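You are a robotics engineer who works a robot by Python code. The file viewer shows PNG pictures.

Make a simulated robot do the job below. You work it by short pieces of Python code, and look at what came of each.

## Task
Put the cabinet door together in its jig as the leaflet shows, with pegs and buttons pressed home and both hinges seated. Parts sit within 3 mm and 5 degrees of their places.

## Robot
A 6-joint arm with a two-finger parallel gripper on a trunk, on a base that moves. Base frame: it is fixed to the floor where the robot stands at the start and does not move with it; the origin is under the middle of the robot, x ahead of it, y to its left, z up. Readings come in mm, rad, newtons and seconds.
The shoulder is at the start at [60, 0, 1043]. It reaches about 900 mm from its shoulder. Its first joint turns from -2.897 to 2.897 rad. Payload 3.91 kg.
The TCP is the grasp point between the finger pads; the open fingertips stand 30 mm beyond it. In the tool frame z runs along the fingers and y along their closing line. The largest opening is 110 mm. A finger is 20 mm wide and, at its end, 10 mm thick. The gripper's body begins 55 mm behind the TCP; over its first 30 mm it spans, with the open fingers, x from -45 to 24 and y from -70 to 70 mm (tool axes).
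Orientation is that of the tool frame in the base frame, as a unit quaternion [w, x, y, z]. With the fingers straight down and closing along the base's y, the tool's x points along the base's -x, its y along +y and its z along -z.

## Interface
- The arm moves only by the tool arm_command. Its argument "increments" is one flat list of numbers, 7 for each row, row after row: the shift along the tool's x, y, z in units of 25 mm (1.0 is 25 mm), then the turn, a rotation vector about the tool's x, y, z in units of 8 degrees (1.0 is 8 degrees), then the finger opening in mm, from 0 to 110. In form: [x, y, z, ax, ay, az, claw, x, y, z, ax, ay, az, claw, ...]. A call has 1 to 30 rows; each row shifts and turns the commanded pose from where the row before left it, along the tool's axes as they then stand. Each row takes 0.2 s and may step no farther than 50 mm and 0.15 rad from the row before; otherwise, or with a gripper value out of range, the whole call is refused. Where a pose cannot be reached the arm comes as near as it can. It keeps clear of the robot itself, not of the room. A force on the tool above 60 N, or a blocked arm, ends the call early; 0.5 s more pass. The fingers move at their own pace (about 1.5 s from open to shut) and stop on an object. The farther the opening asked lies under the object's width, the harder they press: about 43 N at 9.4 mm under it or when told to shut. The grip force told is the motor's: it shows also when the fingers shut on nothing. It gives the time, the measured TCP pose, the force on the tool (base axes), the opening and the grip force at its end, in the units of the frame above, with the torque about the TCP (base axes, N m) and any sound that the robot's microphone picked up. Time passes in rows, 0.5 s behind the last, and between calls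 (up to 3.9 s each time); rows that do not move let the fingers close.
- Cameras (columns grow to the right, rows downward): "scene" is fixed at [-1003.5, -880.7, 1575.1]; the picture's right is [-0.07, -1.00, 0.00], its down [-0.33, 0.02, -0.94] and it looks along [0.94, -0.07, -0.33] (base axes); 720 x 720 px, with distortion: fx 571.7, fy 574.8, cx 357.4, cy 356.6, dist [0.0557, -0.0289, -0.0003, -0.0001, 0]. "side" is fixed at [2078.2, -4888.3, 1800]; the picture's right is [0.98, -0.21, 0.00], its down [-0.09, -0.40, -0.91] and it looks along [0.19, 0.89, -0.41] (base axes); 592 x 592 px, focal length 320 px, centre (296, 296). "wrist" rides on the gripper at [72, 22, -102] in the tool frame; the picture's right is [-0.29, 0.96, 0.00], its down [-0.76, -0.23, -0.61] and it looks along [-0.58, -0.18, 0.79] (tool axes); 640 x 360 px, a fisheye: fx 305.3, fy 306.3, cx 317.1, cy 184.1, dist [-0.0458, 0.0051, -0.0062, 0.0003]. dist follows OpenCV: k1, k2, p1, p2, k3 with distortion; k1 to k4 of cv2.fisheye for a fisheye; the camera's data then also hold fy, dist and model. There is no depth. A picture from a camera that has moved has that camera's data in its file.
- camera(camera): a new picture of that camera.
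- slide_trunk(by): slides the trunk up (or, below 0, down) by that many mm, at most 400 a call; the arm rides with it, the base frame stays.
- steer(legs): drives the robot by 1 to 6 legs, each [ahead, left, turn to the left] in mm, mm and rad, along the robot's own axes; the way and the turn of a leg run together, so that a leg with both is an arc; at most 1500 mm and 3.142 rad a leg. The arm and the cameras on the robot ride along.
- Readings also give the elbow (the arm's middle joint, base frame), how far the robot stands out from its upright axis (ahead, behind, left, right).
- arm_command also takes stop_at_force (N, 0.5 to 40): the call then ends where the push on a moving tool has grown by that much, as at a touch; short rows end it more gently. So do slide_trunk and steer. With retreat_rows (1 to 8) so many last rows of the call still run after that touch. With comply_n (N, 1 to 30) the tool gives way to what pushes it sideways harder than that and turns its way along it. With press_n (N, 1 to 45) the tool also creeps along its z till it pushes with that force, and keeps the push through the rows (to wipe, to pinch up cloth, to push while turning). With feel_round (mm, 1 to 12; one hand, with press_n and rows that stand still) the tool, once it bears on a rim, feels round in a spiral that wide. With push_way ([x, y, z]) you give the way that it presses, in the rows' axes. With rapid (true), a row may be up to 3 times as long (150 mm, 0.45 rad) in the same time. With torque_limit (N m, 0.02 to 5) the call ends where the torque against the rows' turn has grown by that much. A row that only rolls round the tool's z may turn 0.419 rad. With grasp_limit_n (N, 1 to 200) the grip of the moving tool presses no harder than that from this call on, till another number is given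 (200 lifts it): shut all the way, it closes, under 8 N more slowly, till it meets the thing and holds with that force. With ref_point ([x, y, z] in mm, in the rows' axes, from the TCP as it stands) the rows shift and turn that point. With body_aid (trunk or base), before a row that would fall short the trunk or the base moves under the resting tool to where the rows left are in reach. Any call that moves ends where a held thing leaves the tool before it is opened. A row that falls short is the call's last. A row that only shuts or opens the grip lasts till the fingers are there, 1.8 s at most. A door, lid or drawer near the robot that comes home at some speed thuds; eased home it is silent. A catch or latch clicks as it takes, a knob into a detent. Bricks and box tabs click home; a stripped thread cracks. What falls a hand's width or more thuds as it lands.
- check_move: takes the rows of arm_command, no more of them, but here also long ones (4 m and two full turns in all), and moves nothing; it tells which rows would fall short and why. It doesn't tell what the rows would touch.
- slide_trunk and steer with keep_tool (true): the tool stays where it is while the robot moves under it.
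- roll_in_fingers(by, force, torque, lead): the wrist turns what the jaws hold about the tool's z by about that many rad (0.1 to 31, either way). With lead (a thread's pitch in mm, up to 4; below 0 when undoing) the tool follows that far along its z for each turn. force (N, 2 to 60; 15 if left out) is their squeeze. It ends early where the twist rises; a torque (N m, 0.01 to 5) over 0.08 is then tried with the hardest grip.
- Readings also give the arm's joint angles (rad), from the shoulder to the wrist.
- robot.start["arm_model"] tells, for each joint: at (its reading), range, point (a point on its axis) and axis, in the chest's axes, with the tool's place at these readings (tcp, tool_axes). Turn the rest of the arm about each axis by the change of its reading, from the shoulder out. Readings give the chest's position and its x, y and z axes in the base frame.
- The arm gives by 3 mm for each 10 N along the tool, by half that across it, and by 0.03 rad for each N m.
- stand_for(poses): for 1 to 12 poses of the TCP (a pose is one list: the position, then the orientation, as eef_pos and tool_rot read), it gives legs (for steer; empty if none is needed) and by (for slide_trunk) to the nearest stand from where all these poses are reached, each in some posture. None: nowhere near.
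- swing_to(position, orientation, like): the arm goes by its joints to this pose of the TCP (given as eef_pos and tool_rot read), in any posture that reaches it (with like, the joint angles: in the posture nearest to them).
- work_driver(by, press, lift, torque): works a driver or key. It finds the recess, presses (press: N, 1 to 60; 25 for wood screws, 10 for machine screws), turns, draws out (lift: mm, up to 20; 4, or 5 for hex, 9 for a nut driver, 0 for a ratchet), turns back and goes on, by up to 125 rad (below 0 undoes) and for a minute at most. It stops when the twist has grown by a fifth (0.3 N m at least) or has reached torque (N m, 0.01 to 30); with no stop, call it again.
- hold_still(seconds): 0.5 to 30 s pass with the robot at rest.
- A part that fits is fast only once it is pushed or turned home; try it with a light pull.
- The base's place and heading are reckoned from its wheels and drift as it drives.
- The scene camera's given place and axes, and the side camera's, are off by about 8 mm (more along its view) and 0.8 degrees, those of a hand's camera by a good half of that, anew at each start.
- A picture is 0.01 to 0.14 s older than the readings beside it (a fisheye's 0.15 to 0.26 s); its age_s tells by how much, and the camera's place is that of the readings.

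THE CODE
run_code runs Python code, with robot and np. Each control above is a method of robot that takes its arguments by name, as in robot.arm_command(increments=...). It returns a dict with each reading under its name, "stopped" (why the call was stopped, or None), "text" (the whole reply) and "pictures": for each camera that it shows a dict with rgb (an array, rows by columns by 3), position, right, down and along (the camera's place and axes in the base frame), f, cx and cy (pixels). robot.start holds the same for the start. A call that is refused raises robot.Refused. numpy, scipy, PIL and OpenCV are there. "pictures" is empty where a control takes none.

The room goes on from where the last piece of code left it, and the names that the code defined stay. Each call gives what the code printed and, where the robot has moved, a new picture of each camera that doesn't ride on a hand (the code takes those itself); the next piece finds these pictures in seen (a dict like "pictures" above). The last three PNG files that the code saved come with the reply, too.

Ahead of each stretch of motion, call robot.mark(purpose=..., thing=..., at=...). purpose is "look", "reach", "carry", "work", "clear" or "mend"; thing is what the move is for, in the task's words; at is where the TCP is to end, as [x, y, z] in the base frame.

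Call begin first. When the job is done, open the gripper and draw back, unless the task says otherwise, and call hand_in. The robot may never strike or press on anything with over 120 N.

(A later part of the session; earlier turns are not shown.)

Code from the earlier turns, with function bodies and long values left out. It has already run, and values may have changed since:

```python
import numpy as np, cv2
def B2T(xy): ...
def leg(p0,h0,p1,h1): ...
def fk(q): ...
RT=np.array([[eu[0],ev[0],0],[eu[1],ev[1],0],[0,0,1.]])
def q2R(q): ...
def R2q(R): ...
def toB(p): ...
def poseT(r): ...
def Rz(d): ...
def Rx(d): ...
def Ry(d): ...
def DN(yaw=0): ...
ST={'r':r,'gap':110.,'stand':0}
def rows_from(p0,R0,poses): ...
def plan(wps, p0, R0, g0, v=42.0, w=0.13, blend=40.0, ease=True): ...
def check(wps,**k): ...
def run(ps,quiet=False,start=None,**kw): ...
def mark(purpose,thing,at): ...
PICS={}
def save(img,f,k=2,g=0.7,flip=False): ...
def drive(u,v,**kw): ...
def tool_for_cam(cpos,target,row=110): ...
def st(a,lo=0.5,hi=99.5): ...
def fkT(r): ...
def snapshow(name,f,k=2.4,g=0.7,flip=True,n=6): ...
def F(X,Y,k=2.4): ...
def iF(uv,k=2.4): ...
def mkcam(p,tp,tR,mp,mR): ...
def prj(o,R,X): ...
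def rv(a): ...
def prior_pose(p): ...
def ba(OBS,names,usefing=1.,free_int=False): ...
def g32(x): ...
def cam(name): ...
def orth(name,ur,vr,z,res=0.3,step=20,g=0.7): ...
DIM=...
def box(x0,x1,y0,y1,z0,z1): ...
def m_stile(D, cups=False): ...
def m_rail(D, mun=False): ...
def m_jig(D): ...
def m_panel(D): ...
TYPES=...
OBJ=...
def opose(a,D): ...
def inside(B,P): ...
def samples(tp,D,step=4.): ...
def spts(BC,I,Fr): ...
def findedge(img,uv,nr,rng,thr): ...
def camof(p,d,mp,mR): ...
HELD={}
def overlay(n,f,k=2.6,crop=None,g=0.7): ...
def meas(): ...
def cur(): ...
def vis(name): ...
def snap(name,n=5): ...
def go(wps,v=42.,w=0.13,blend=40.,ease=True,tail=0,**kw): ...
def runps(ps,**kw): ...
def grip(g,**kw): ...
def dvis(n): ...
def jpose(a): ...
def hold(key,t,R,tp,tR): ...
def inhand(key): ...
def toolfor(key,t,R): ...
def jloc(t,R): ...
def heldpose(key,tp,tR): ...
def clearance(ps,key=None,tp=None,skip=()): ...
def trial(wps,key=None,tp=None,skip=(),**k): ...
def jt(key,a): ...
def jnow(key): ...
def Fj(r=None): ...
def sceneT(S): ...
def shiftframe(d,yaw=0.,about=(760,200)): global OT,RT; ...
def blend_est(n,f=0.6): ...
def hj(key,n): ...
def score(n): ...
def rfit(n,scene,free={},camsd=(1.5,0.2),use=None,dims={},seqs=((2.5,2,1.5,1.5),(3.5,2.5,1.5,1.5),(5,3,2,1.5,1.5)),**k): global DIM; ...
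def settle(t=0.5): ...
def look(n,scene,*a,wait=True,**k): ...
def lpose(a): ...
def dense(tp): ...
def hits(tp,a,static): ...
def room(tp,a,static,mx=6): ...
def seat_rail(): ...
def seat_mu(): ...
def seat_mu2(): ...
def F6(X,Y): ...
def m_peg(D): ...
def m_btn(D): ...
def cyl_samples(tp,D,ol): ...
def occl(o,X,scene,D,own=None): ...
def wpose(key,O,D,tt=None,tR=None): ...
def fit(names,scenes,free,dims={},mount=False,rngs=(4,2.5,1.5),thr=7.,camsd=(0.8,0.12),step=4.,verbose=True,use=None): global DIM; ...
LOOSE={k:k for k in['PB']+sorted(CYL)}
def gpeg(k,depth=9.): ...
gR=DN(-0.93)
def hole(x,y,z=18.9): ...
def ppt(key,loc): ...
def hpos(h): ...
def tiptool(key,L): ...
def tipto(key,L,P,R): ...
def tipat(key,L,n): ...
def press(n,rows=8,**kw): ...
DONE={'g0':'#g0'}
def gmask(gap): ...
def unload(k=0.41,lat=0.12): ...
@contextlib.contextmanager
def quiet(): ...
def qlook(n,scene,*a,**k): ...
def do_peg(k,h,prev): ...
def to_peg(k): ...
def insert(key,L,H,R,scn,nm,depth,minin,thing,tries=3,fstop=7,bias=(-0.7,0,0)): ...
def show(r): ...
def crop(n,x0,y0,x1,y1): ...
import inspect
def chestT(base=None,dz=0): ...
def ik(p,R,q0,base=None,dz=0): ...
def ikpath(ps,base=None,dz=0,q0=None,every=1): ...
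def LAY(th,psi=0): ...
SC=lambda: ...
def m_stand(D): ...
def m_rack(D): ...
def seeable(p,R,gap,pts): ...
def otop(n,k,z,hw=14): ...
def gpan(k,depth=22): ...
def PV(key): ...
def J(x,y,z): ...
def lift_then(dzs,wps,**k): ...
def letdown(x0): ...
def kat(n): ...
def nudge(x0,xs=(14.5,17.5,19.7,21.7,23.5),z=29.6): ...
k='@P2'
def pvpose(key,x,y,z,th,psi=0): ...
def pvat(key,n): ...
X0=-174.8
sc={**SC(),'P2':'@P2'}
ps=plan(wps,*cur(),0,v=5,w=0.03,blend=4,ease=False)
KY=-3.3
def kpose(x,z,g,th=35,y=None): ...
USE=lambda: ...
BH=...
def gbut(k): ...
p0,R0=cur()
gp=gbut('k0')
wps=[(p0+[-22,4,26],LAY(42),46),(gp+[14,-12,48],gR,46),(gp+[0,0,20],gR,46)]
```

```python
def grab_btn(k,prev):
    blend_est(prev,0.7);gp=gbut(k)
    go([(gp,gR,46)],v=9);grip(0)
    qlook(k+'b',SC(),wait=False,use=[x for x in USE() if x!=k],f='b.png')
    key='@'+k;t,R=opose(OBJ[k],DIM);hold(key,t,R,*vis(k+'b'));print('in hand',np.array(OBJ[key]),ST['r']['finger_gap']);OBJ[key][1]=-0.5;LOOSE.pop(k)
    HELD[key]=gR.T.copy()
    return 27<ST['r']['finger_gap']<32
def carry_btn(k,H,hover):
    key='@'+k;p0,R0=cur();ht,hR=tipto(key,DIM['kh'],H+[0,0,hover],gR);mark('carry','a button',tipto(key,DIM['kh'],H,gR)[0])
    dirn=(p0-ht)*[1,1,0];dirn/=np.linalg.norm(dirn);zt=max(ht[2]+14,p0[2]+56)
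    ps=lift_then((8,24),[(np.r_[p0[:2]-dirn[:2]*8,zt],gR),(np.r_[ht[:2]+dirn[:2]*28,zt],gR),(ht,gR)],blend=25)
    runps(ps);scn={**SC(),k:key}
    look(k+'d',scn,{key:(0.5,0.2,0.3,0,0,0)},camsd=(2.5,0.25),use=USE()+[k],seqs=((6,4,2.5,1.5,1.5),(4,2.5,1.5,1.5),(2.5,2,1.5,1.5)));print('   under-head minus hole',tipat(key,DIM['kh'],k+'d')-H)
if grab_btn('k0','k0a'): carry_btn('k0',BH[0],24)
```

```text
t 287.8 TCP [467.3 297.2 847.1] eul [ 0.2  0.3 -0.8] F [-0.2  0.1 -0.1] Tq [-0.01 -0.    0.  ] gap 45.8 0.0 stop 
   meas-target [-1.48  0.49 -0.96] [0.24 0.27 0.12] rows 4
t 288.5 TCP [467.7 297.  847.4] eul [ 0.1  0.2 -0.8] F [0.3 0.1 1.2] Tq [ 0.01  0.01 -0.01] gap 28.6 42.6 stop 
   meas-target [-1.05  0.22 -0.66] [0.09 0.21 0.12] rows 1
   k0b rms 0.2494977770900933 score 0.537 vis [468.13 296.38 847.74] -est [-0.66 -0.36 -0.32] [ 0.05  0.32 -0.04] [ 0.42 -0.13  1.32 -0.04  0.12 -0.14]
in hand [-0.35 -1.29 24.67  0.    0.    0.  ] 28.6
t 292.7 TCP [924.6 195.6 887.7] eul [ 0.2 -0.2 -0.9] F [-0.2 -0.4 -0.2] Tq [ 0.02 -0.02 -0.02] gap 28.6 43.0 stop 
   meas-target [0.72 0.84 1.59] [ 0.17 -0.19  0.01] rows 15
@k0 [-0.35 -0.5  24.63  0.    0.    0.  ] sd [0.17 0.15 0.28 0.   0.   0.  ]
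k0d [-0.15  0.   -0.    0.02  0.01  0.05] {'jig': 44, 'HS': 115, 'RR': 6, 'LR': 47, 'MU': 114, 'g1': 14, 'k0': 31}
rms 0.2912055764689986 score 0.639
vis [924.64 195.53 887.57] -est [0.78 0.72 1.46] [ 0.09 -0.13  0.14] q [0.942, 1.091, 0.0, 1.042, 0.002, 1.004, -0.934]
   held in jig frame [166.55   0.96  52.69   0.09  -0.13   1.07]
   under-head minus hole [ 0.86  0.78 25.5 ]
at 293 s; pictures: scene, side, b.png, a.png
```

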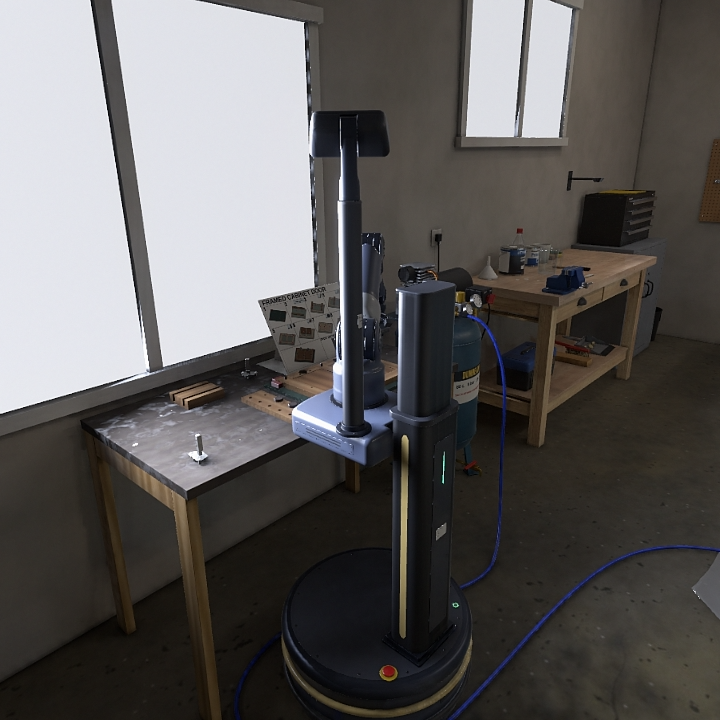

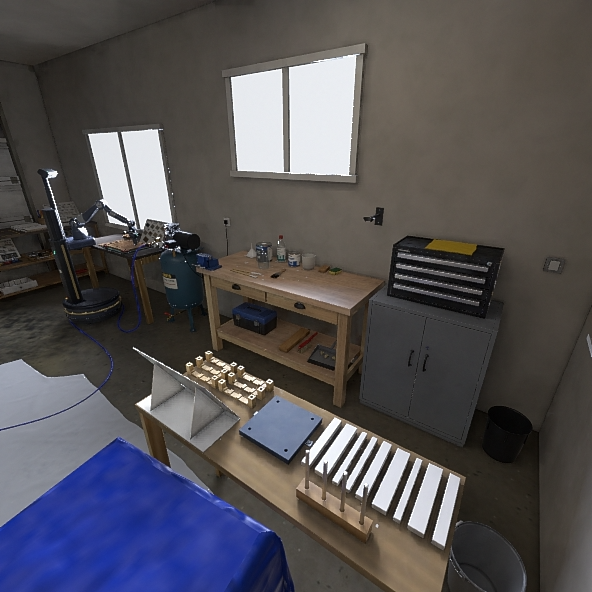

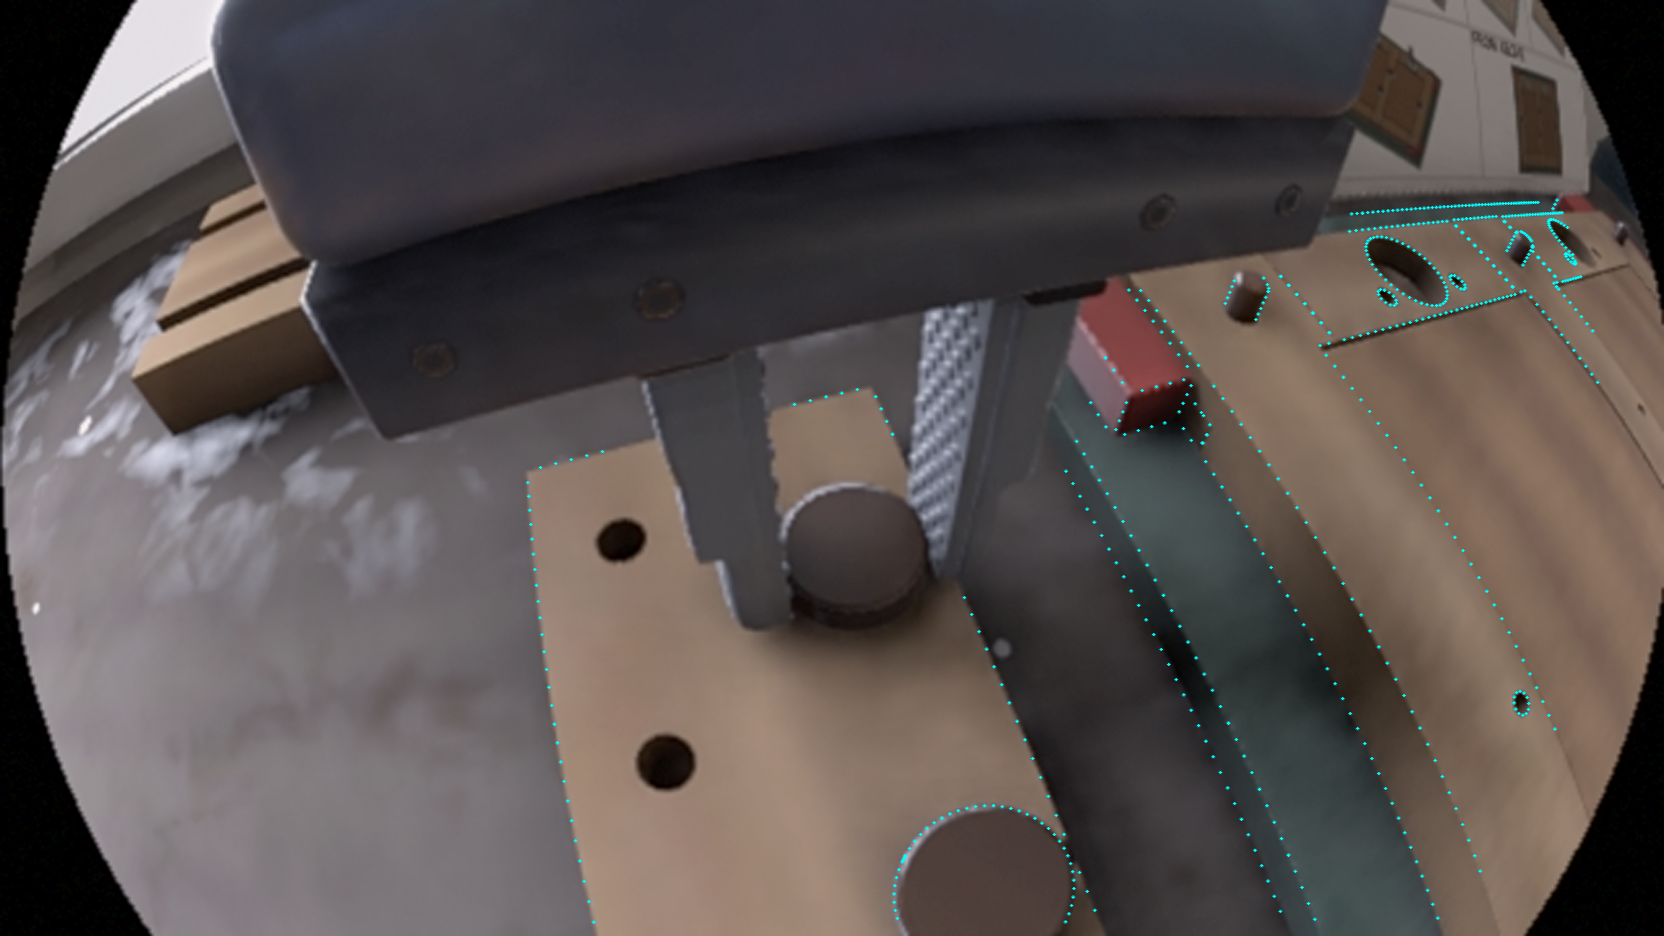

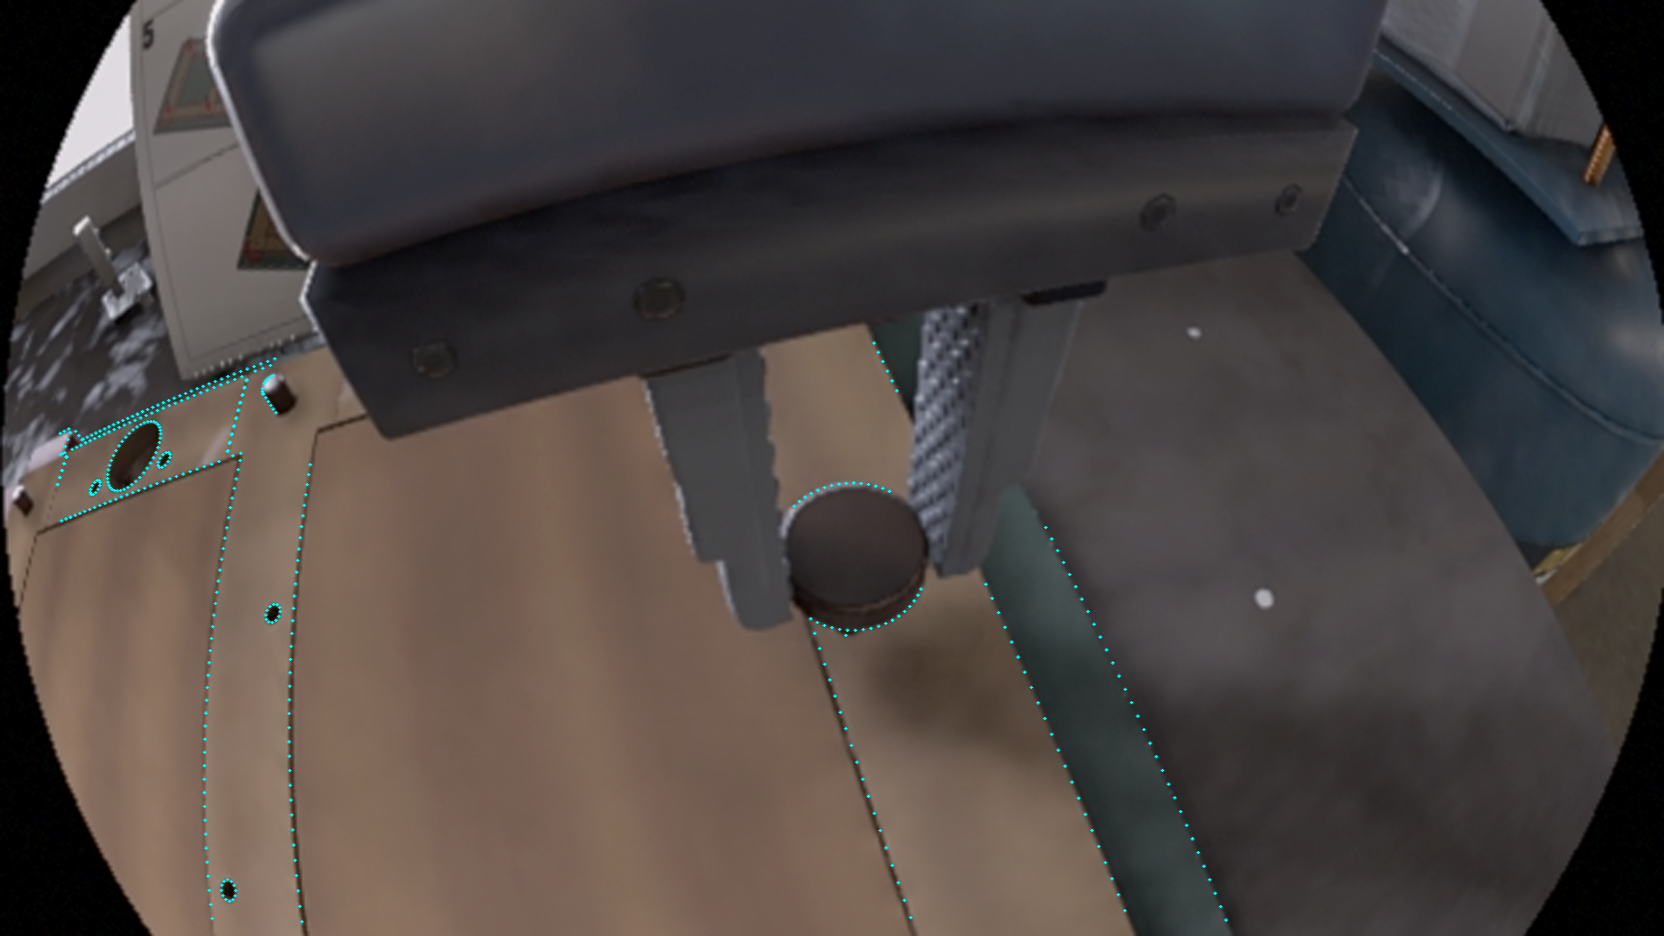

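```python
k='k0';key='@k0';H=BH[0];KH=DIM['kh']
blend_est('k0d',0.6)
mark('work','a button',tipto(key,KH,H,gR)[0])
go([tipto(key,KH,H+[0,0,17],gR),tipto(key,KH,H-[0,0,2],gR)],v=2.6,blend=1,ease=False,stop_at_force=6)
scn={**SC(),k:key}
look('k0i0',scn,{key:(0.3,0.1,0.3,0,0,0)},wait=False,use=USE()+[k]);print(tipat(key,KH,'k0i0')-H, RT.T@np.array(ST['r']['ft_force']))
```

```text
t 295.7 TCP [924.9 194.5 863.4] eul [ 0.1 -0.  -0.7] F [-0.8 -0.6  4.1] Tq [-0.02  0.08  0.02] gap 28.6 43.1 stop 
   >> heard: snap
   meas-target [ 1.02 -0.29  3.33] [ 0.11 -0.04  0.27] rows 11
@k0 [-0.39 -0.51 24.59  0.    0.    0.  ] sd [0.2  0.1  0.26 0.   0.   0.  ]
k0i0 [-0.54  0.26  1.23 -0.04 -0.07 -0.03] {'jig': 24, 'HS': 98, 'LR': 36, 'MU': 104, 'g1': 23, 'k0': 16}
rms 0.2684975216142493 score 0.649
vis [924.26 195.51 863.51] -est [0.4  0.7  3.43] [ 0.1  -0.06  0.17] q [0.942, 1.136, 0.0, 1.035, 0.002, 0.967, -0.935]
   held in jig frame [166.15   0.97  28.66   0.1   -0.06   1.11]
[0.44 0.79 1.48] [-0.77 -0.65  4.1 ]
at 296 s; pictures: scene, side, a.png
```

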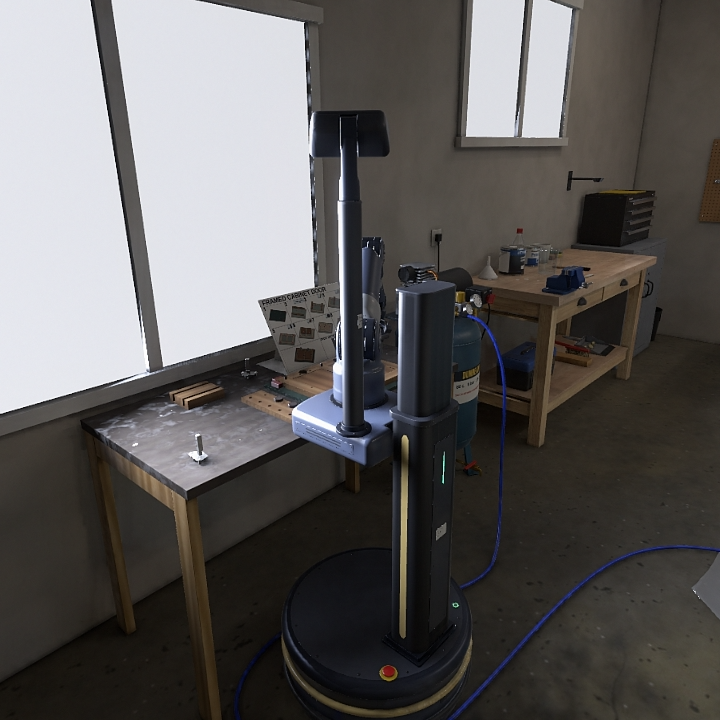

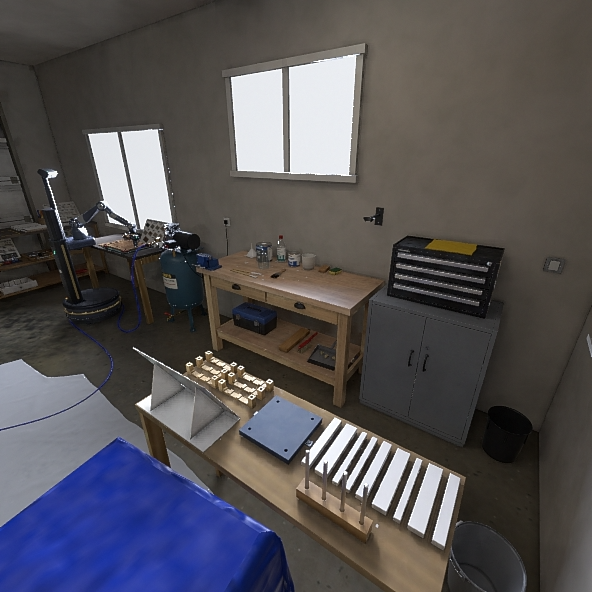

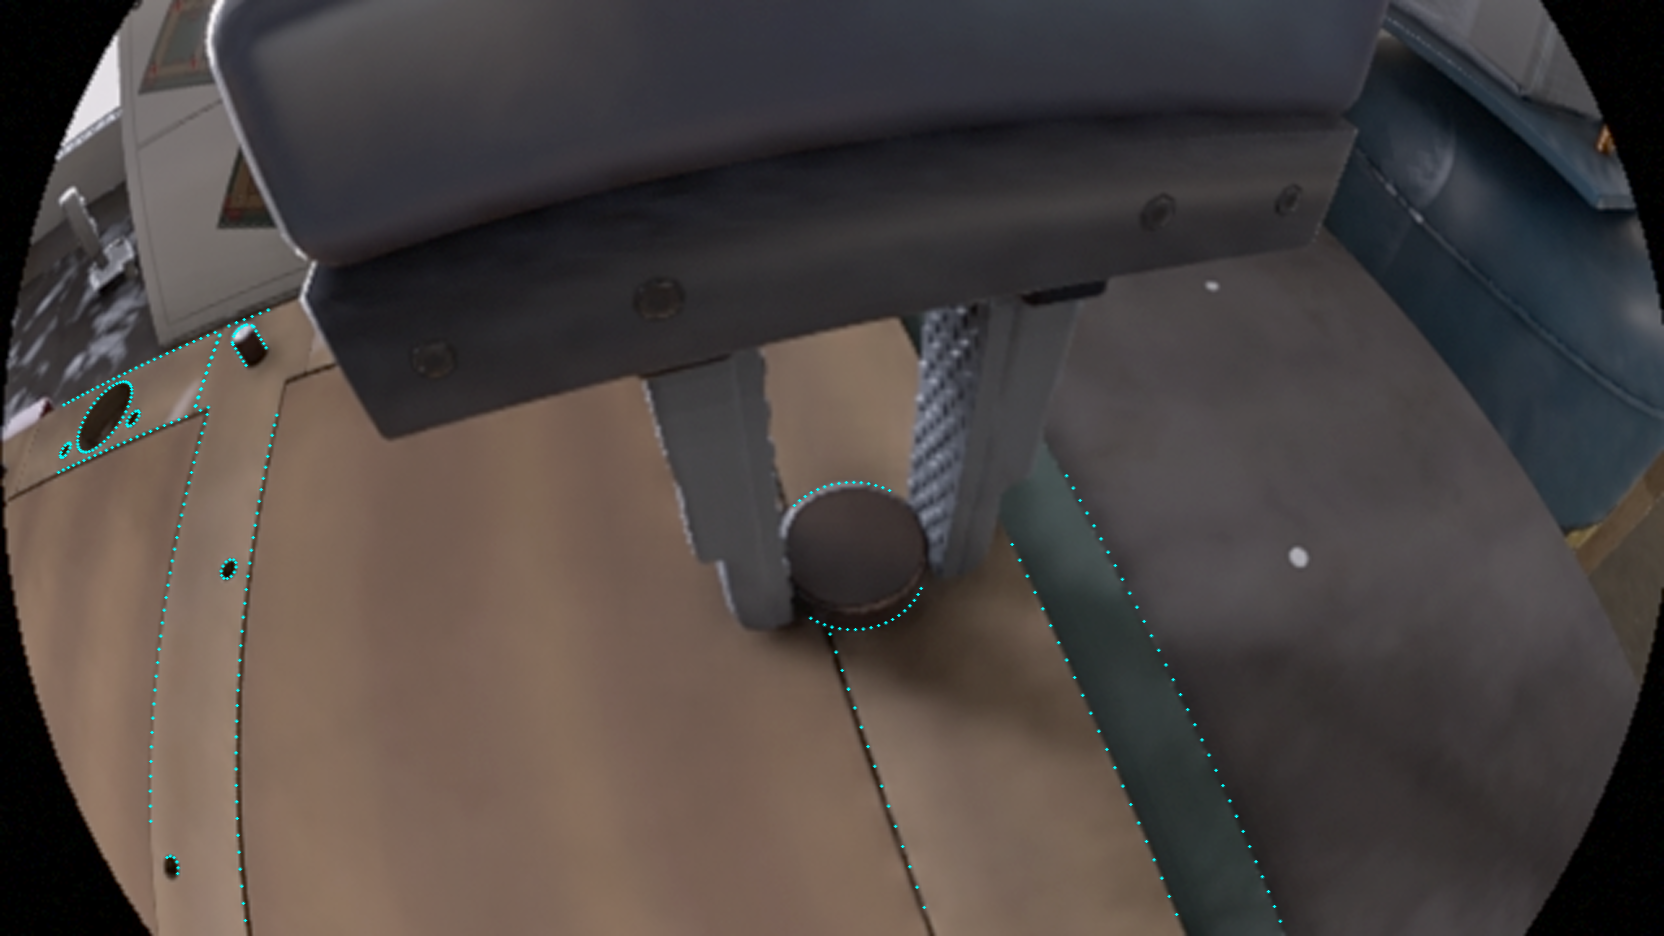

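```python
r=press(18,5)
qlook('k0g',scn,{key:(0.3,0.1,0.5,0,0,0)},wait=False,use=USE()+[k],f=None);print(tipat(key,KH,'k0g')-H,np.array(OBJ[key]))
Fw=RT.T@np.array(ST['r']['ft_force']);p,R=cur()
d=np.array([Fw[0]*0.12,Fw[1]*0.12,Fw[2]*0.38+1.3])
runps([(p+d*f,R,0) for f in(0.4,0.72,0.9,1.)])
look('k0h',scn,{key:(0.3,0.1,0.5,0,0,0)},use=USE()+[k]);print(tipat(key,KH,'k0h')-H, RT.T@np.array(ST['r']['mean force']))
```

```text
t 296.8 TCP [925.  195.4 862.1] eul [ 0.3  0.  -0.7] F [-4.  -2.5 16.6] Tq [-0.09  0.23  0.01] gap 28.6 43.0 stop 
   meas-target [ 0.74 -0.14 -1.41] [0.16 0.08 0.1 ] rows 5
   k0g rms 0.28833276097566735 score 0.624 vis [924.01 195.33 862.32] -est [-1.   -0.04  0.22] [-0.04  0.01 -0.11] [-0.75 -0.45  0.79  0.01  0.01 -0.04]
[0.14 0.68 0.33] [-0.38 -0.51 24.55  0.    0.    0.  ]
t 297.9 TCP [924.9 195.4 862.2] eul [ 0.2 -0.1 -0.7] F [ 0.5  0.4 -1.7] Tq [0.02 0.02 0.08] gap 28.6 43.2 stop 
   meas-target [ 1.34  0.34 -7.72] [-0.01 -0.12  0.11] rows 4
@k0 [-0.37 -0.51 24.52  0.    0.    0.  ] sd [0.23 0.1  0.37 0.   0.   0.  ]
k0h [-0.75 -0.35  0.81  0.04  0.07 -0.04] {'jig': 21, 'HS': 97, 'LR': 36, 'MU': 105, 'g1': 23, 'k0': 16}
rms 0.2825091983302554 score 0.626
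vis [923.88 195.31 862.39] -est [ 0.35  0.29 -7.54] [-0.01 -0.11 -0.  ] q [0.942, 1.134, 0.0, 1.042, 0.002, 0.962, -0.935]
   held in jig frame [165.78   0.8   27.62   0.21  -0.08   1.09]
[0.08 0.65 0.43] [ 0.48  0.88 -0.33]
at 298 s; pictures: scene, side, a.png
```

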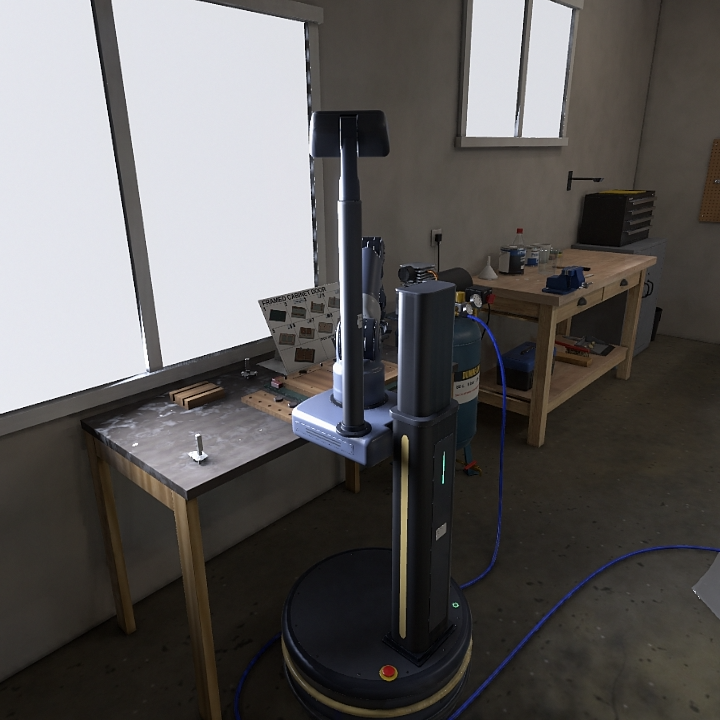

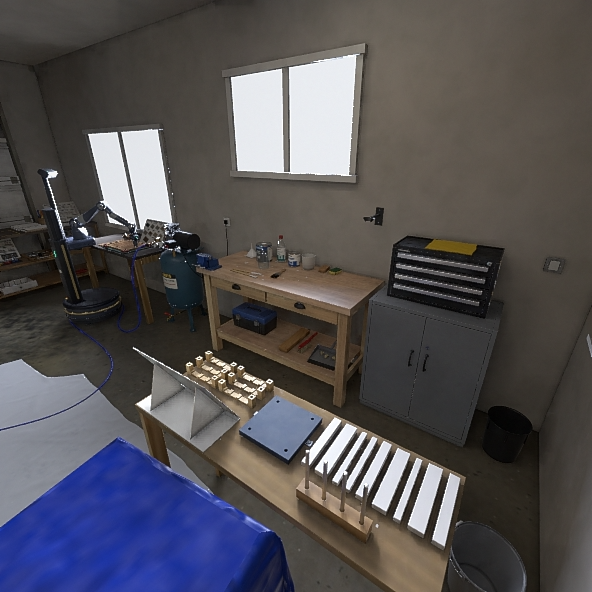

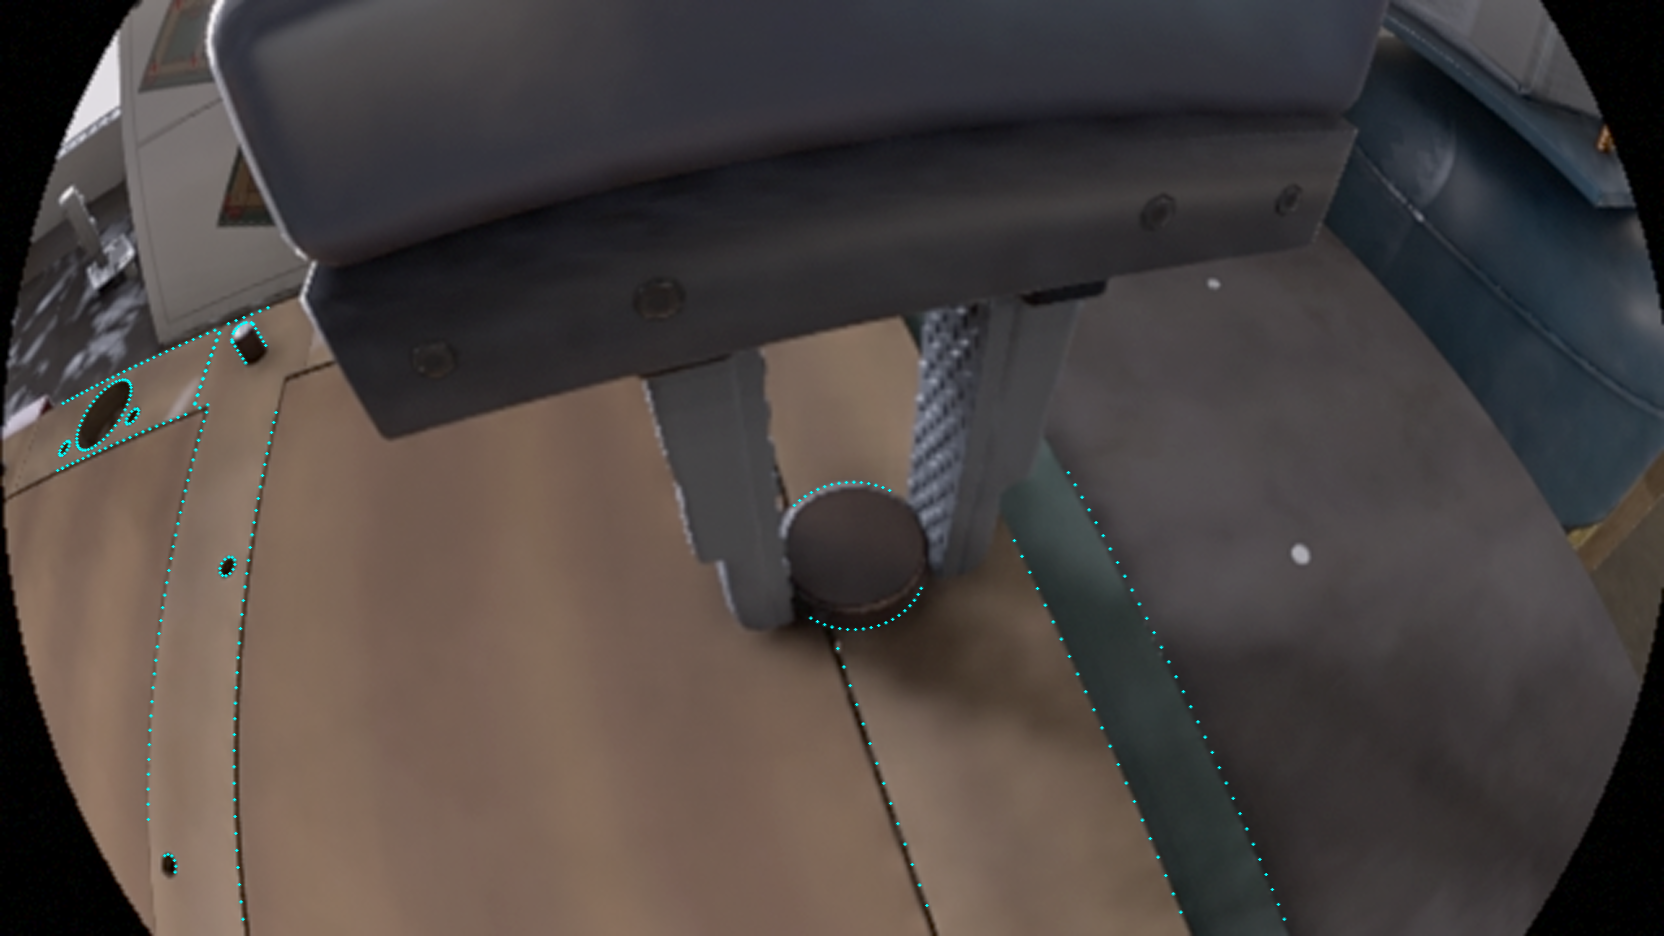

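```python
p,R=cur();z0_=meas()[0][2]
runps([(p+[0,0,0.9],R,0),(p+[0,0,1.5],R,0)]);settle();print('rise',meas()[0][2]-z0_,'pull',ST['r']['mean force'])
def release_btn(k,n):
    key='@'+k;a=jloc(*heldpose(key,*vis(n)));OBJ['#'+k]=[a[0],a[1],a[2],0,0,0];DONE[k]='#'+k
    ST['est']=vis(n);p0,R0=cur();mark('clear','a button',p0+[0,0,30]);runps([(p0,R0,46)]*2)
def to_btn(k):
    p0,R0=cur();gp=gbut(k);mark('reach','a button',gp);dirn=(p0-gp)*[1,1,0];dirn/=np.linalg.norm(dirn);zt=898
    runps(lift_then((9,),[(np.r_[p0[:2]-dirn[:2]*6,zt],gR,46),(np.r_[gp[:2]+dirn[:2]*28,zt-4],gR,46),(gp+[0,0,19],gR,46)],blend=25))
    qlook(k+'a',SC(),{k:(0.7,0.7,0.2,0,0,0)},camsd=(2.5,0.25),use=USE(),f='c.png',seqs=((6,4,2.5,1.5,1.5),(4,2.5,1.5,1.5),(2.5,2,1.5,1.5)));print(np.array(OBJ[k]));return k+'a'
if ST['r']['mean force'][2]<-1.3:
    release_btn('k0','k0h');to_btn('k1')
```

```text
t 299.0 TCP [924.7 195.2 862.3] eul [ 0.3  0.  -0.9] F [-1.1  0.3 -2. ] Tq [-0.    0.03  0.01] gap 28.6 43.0 stop 
   meas-target [ 0.77 -0.16 -1.59] [ 0.05  0.1  -0.14] rows 2
rise 0.39999999999997726 pull [0.17, 0.21, -2.64]
t 300.3 TCP [924.6 195.9 862.5] eul [ 0.3  0.  -0.9] F [ 0.7  0.  -0.7] Tq [-0.02 -0.04  0.  ] gap 46.3 0.1 stop 
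   meas-target [0.76 0.54 0.11] [ 0.05  0.1  -0.14] rows 2
t 304.3 TCP [469.3 227.3 867.6] eul [-0.4  0.  -0.8] F [-0.7  0.1  0.8] Tq [-0.03 -0.   -0.02] gap 46.3 0.0 stop 
   meas-target [1.63 0.48 0.54] [-0.36  0.03  0.12] rows 14
   k1a rms 0.2703716247228028 score 0.536 vis [468.76 227.14 867.92] -est [1.08 0.3  0.86] [-0.44  0.13  0.01] [ 0.01  0.56  1.12 -0.07  0.04 -0.09]
[468.23 226.66  24.68   0.     0.     0.  ]
at 305 s; pictures: scene, side, c.png
```

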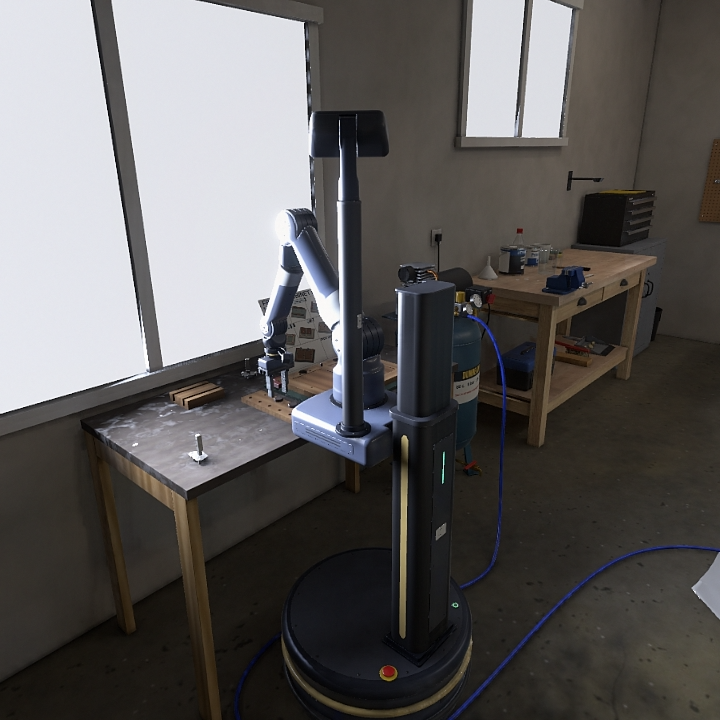

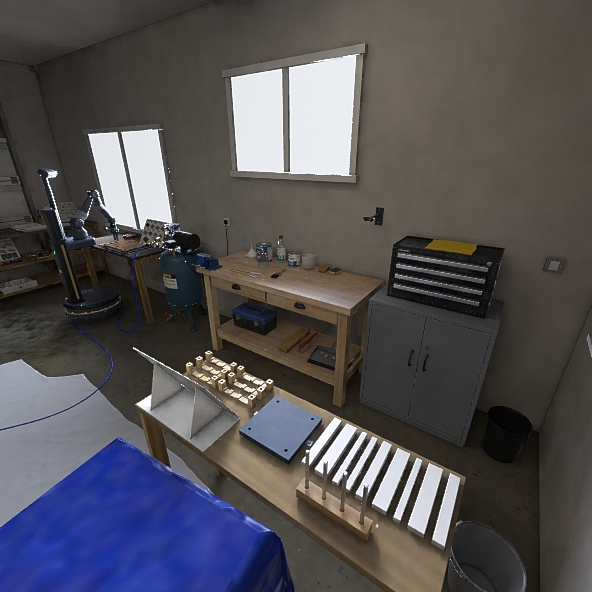

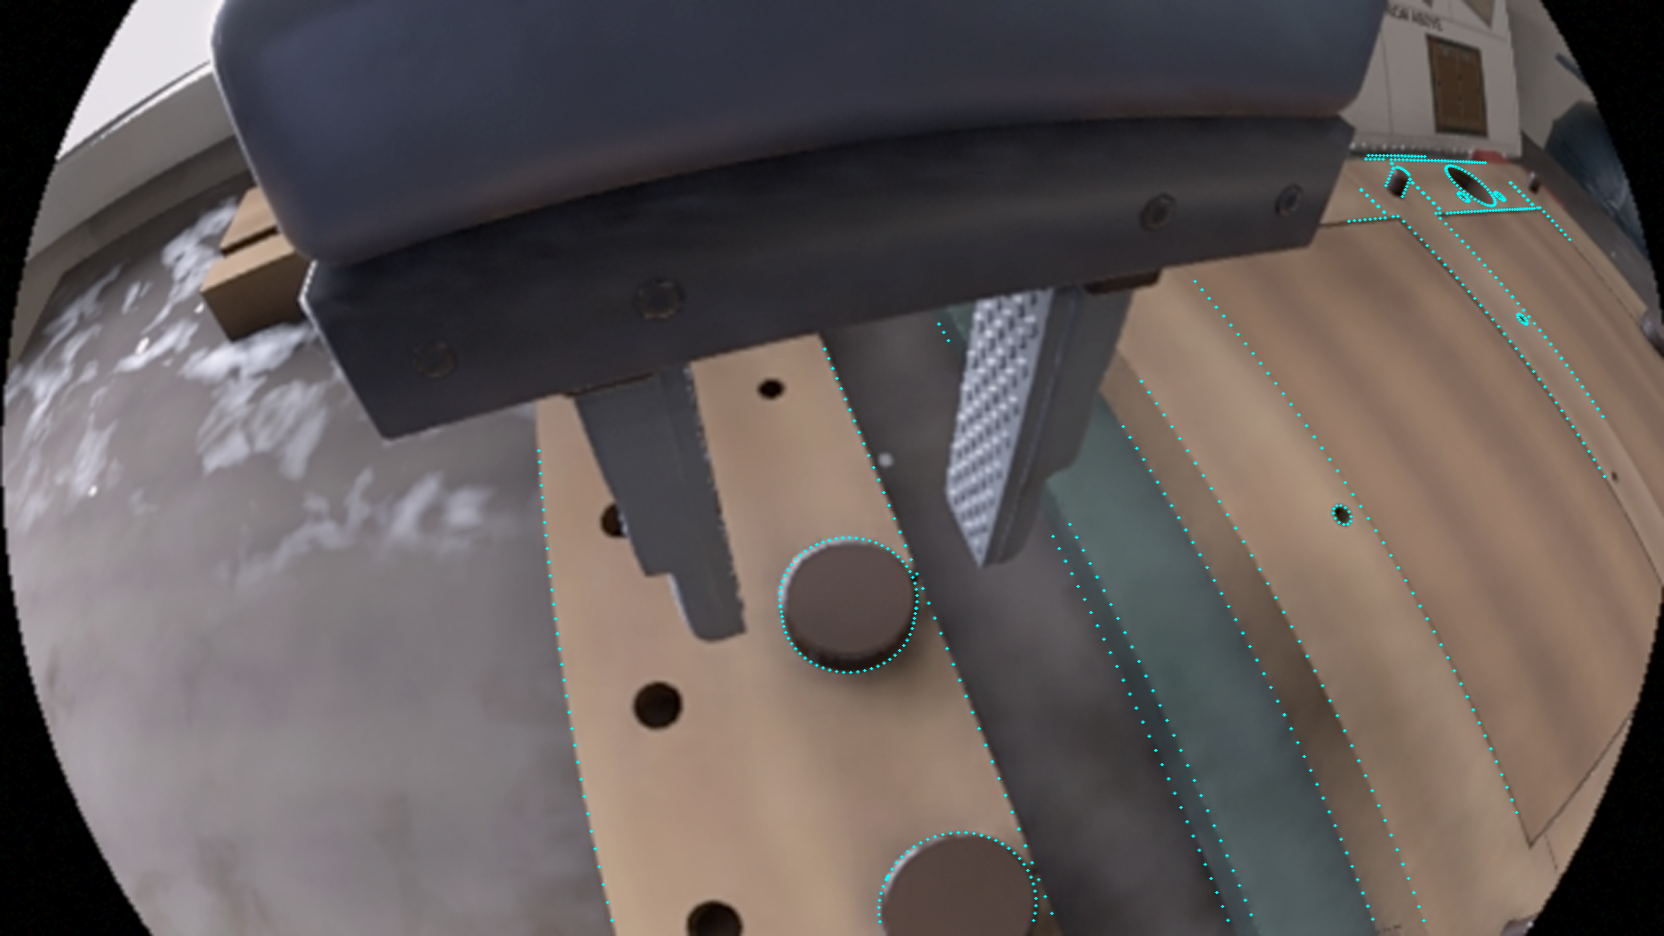

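```python
def set_btn(k,H,f=0.6,kk=0.38):
    key='@'+k;scn={**SC(),k:key};blend_est(k+'d',f);mark('work','a button',tipto(key,KH,H,gR)[0]);snapd=False
    r=go([tipto(key,KH,H+[0,0,15],gR),tipto(key,KH,H-[0,0,2],gR)],v=2.8,blend=1,ease=False,stop_at_force=6);snapd|='snap' in r['text']
    qlook(k+'i0',scn,{key:(0.3,0.1,0.3,0,0,0)},wait=False,use=USE()+[k],f='a.png');d=tipat(key,KH,k+'i0')-H;print('   under-head minus hole',d)
    if d[2]>4.5: return False
    return home_btn(k,H,snapd,kk)
def home_btn(k,H,snapd,kk=0.38):
    key='@'+k;scn={**SC(),k:key}
    r=press(18,5);snapd|='snap' in r['text']
    qlook(k+'g',scn,{key:(0.3,0.1,0.5,0,0,0)},wait=False,use=USE()+[k],f='a.png');d=tipat(key,KH,k+'g')-H;print('   home?',d,snapd)
    if d[2]>1.0 or not snapd: return False
    Fw=RT.T@np.array(ST['r']['ft_force']);p,R=cur();d=np.array([Fw[0]*0.12,Fw[1]*0.12,Fw[2]*kk+2.4])
    runps([(p+d*f,R,0) for f in(0.4,0.72,0.9,1.)])
    qlook(k+'h',scn,{key:(0.3,0.1,0.5,0,0,0)},use=USE()+[k],f='a.png');d=tipat(key,KH,k+'h')-H;print('   pulled',d,ST['r']['mean force'])
    return d[2]<1.5 and ST['r']['mean force'][2]<-1.2
ok=grab_btn('k1','k1a')
if ok: carry_btn('k1',BH[1],21);ok=set_btn('k1',BH[1])
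print(ok)
```

```text
t 305.8 TCP [468.3 226.2 847.8] eul [-0.1 -0.3 -0.9] F [ 0.1 -0.3 -0.2] Tq [0.   0.   0.02] gap 46.3 0.0 stop 
   meas-target [ 0.6  -0.49 -0.28] [-0.13 -0.32  0.01] rows 4
t 306.6 TCP [467.8 225.3 848.1] eul [ 0.2 -0.2 -0.8] F [-0.6  0.1  2. ] Tq [ 0.06  0.   -0.02] gap 28.1 43.0 stop 
   meas-target [ 0.04 -1.35  0.02] [ 0.17 -0.19  0.12] rows 1
   k1b rms 0.2597973785998119 score 0.492 vis [467.85 226.94 848.54] -est [0.12 0.27 0.45] [ 0.09 -0.13  0.03] [-0.13  1.71  0.56 -0.13  0.05 -0.08]
in hand [ 0.32 -0.33 25.46  0.    0.    0.  ] 28.1
t 309.7 TCP [766.6 238.5 882.4] eul [ 0.2 -0.2 -0.8] F [ 0.6 -0.8  0.1] Tq [0.01 0.01 0.  ] gap 28.1 43.4 stop 
   meas-target [-1.22  0.44 -1.5 ] [ 0.17 -0.19  0.12] rows 11
@k1 [ 0.24 -0.55 25.41  0.    0.    0.  ] sd [0.2  0.16 0.28 0.   0.   0.  ]
k1d [0.49 0.51 0.02 0.08 0.03 0.07] {'jig': 59, 'HS': 87, 'RR': 95, 'LR': 89, 'MU': 45, 'PB': 32, 'g0': 21, 'k0': 67, 'k1': 31}
rms 0.3159592725256021 score 0.646
vis [766.1  238.39 882.85] -est [-1.73  0.35 -1.05] [ 0.24 -0.11  0.12] q [0.679, 0.923, 0.0, 1.428, 0.0, 0.785, -0.67]
   held in jig frame [ 7.38 40.72 47.19  0.24 -0.11  1.05]
   under-head minus hole [-1.61  0.58 20.  ]
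t 312.9 TCP [768.5 238.4 863.1] eul [ 0.   0.1 -0.8] F [ 0.6 -0.3  1.7] Tq [ 0.04 -0.03  0.05] gap 28.1 42.5 stop stopped in row 9: the force on the tool changed by as much a
   >> heard: snap
   meas-target [0.75 0.47 2.25] [0.04 0.11 0.16] rows 9
   k1i0 rms 0.3163956405508526 score 0.701 vis [767.87 238.17 863.03] -est [-0.64 -0.25 -0.07] [ 0.13 -0.1   0.02] [ 0.19  0.26 -0.71  0.15 -0.11  0.02]
   under-head minus hole [0.1  0.26 0.16]
t 314.1 TCP [768.8 238.4 863. ] eul [ 0.1  0.1 -0.8] F [ 0.1 -1.1 16. ] Tq [-0.09 -0.01  0.01] gap 28.0 42.1 stop 
   meas-target [ 0.93  0.25 -0.03] [-0.03  0.05 -0.02] rows 5
   k1g rms 0.3059766390361749 score 0.721 vis [768.13 238.13 862.91] -est [-0.68 -0.29 -0.09] [ 0.08 -0.08  0.03] [ 0.22  0.18 -0.74  0.13 -0.09  0.04]
   home? [0.36 0.28 0.18] True
t 315.2 TCP [768.4 238.4 863.2] eul [ 0.1  0.1 -0.8] F [ 0.1 -0.4 -3.6] Tq [ 0.02 -0.1   0.04] gap 28.0 43.2 stop 
   meas-target [ 0.24  0.41 -8.19] [-0.08  0.08 -0.03] rows 4
   k1h rms 0.3000065791235594 score 0.698 vis [767.73 238.18 863.37] -est [-0.41  0.17 -8.02] [-0.09  0.11  0.04] [ 0.35  0.27 -0.82  0.12 -0.04  0.06]
   pulled [-0.11  0.22  0.6 ] [0.88, -0.5, -2.75]
True
at 316 s; pictures: scene, side, b.png, a.png
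```

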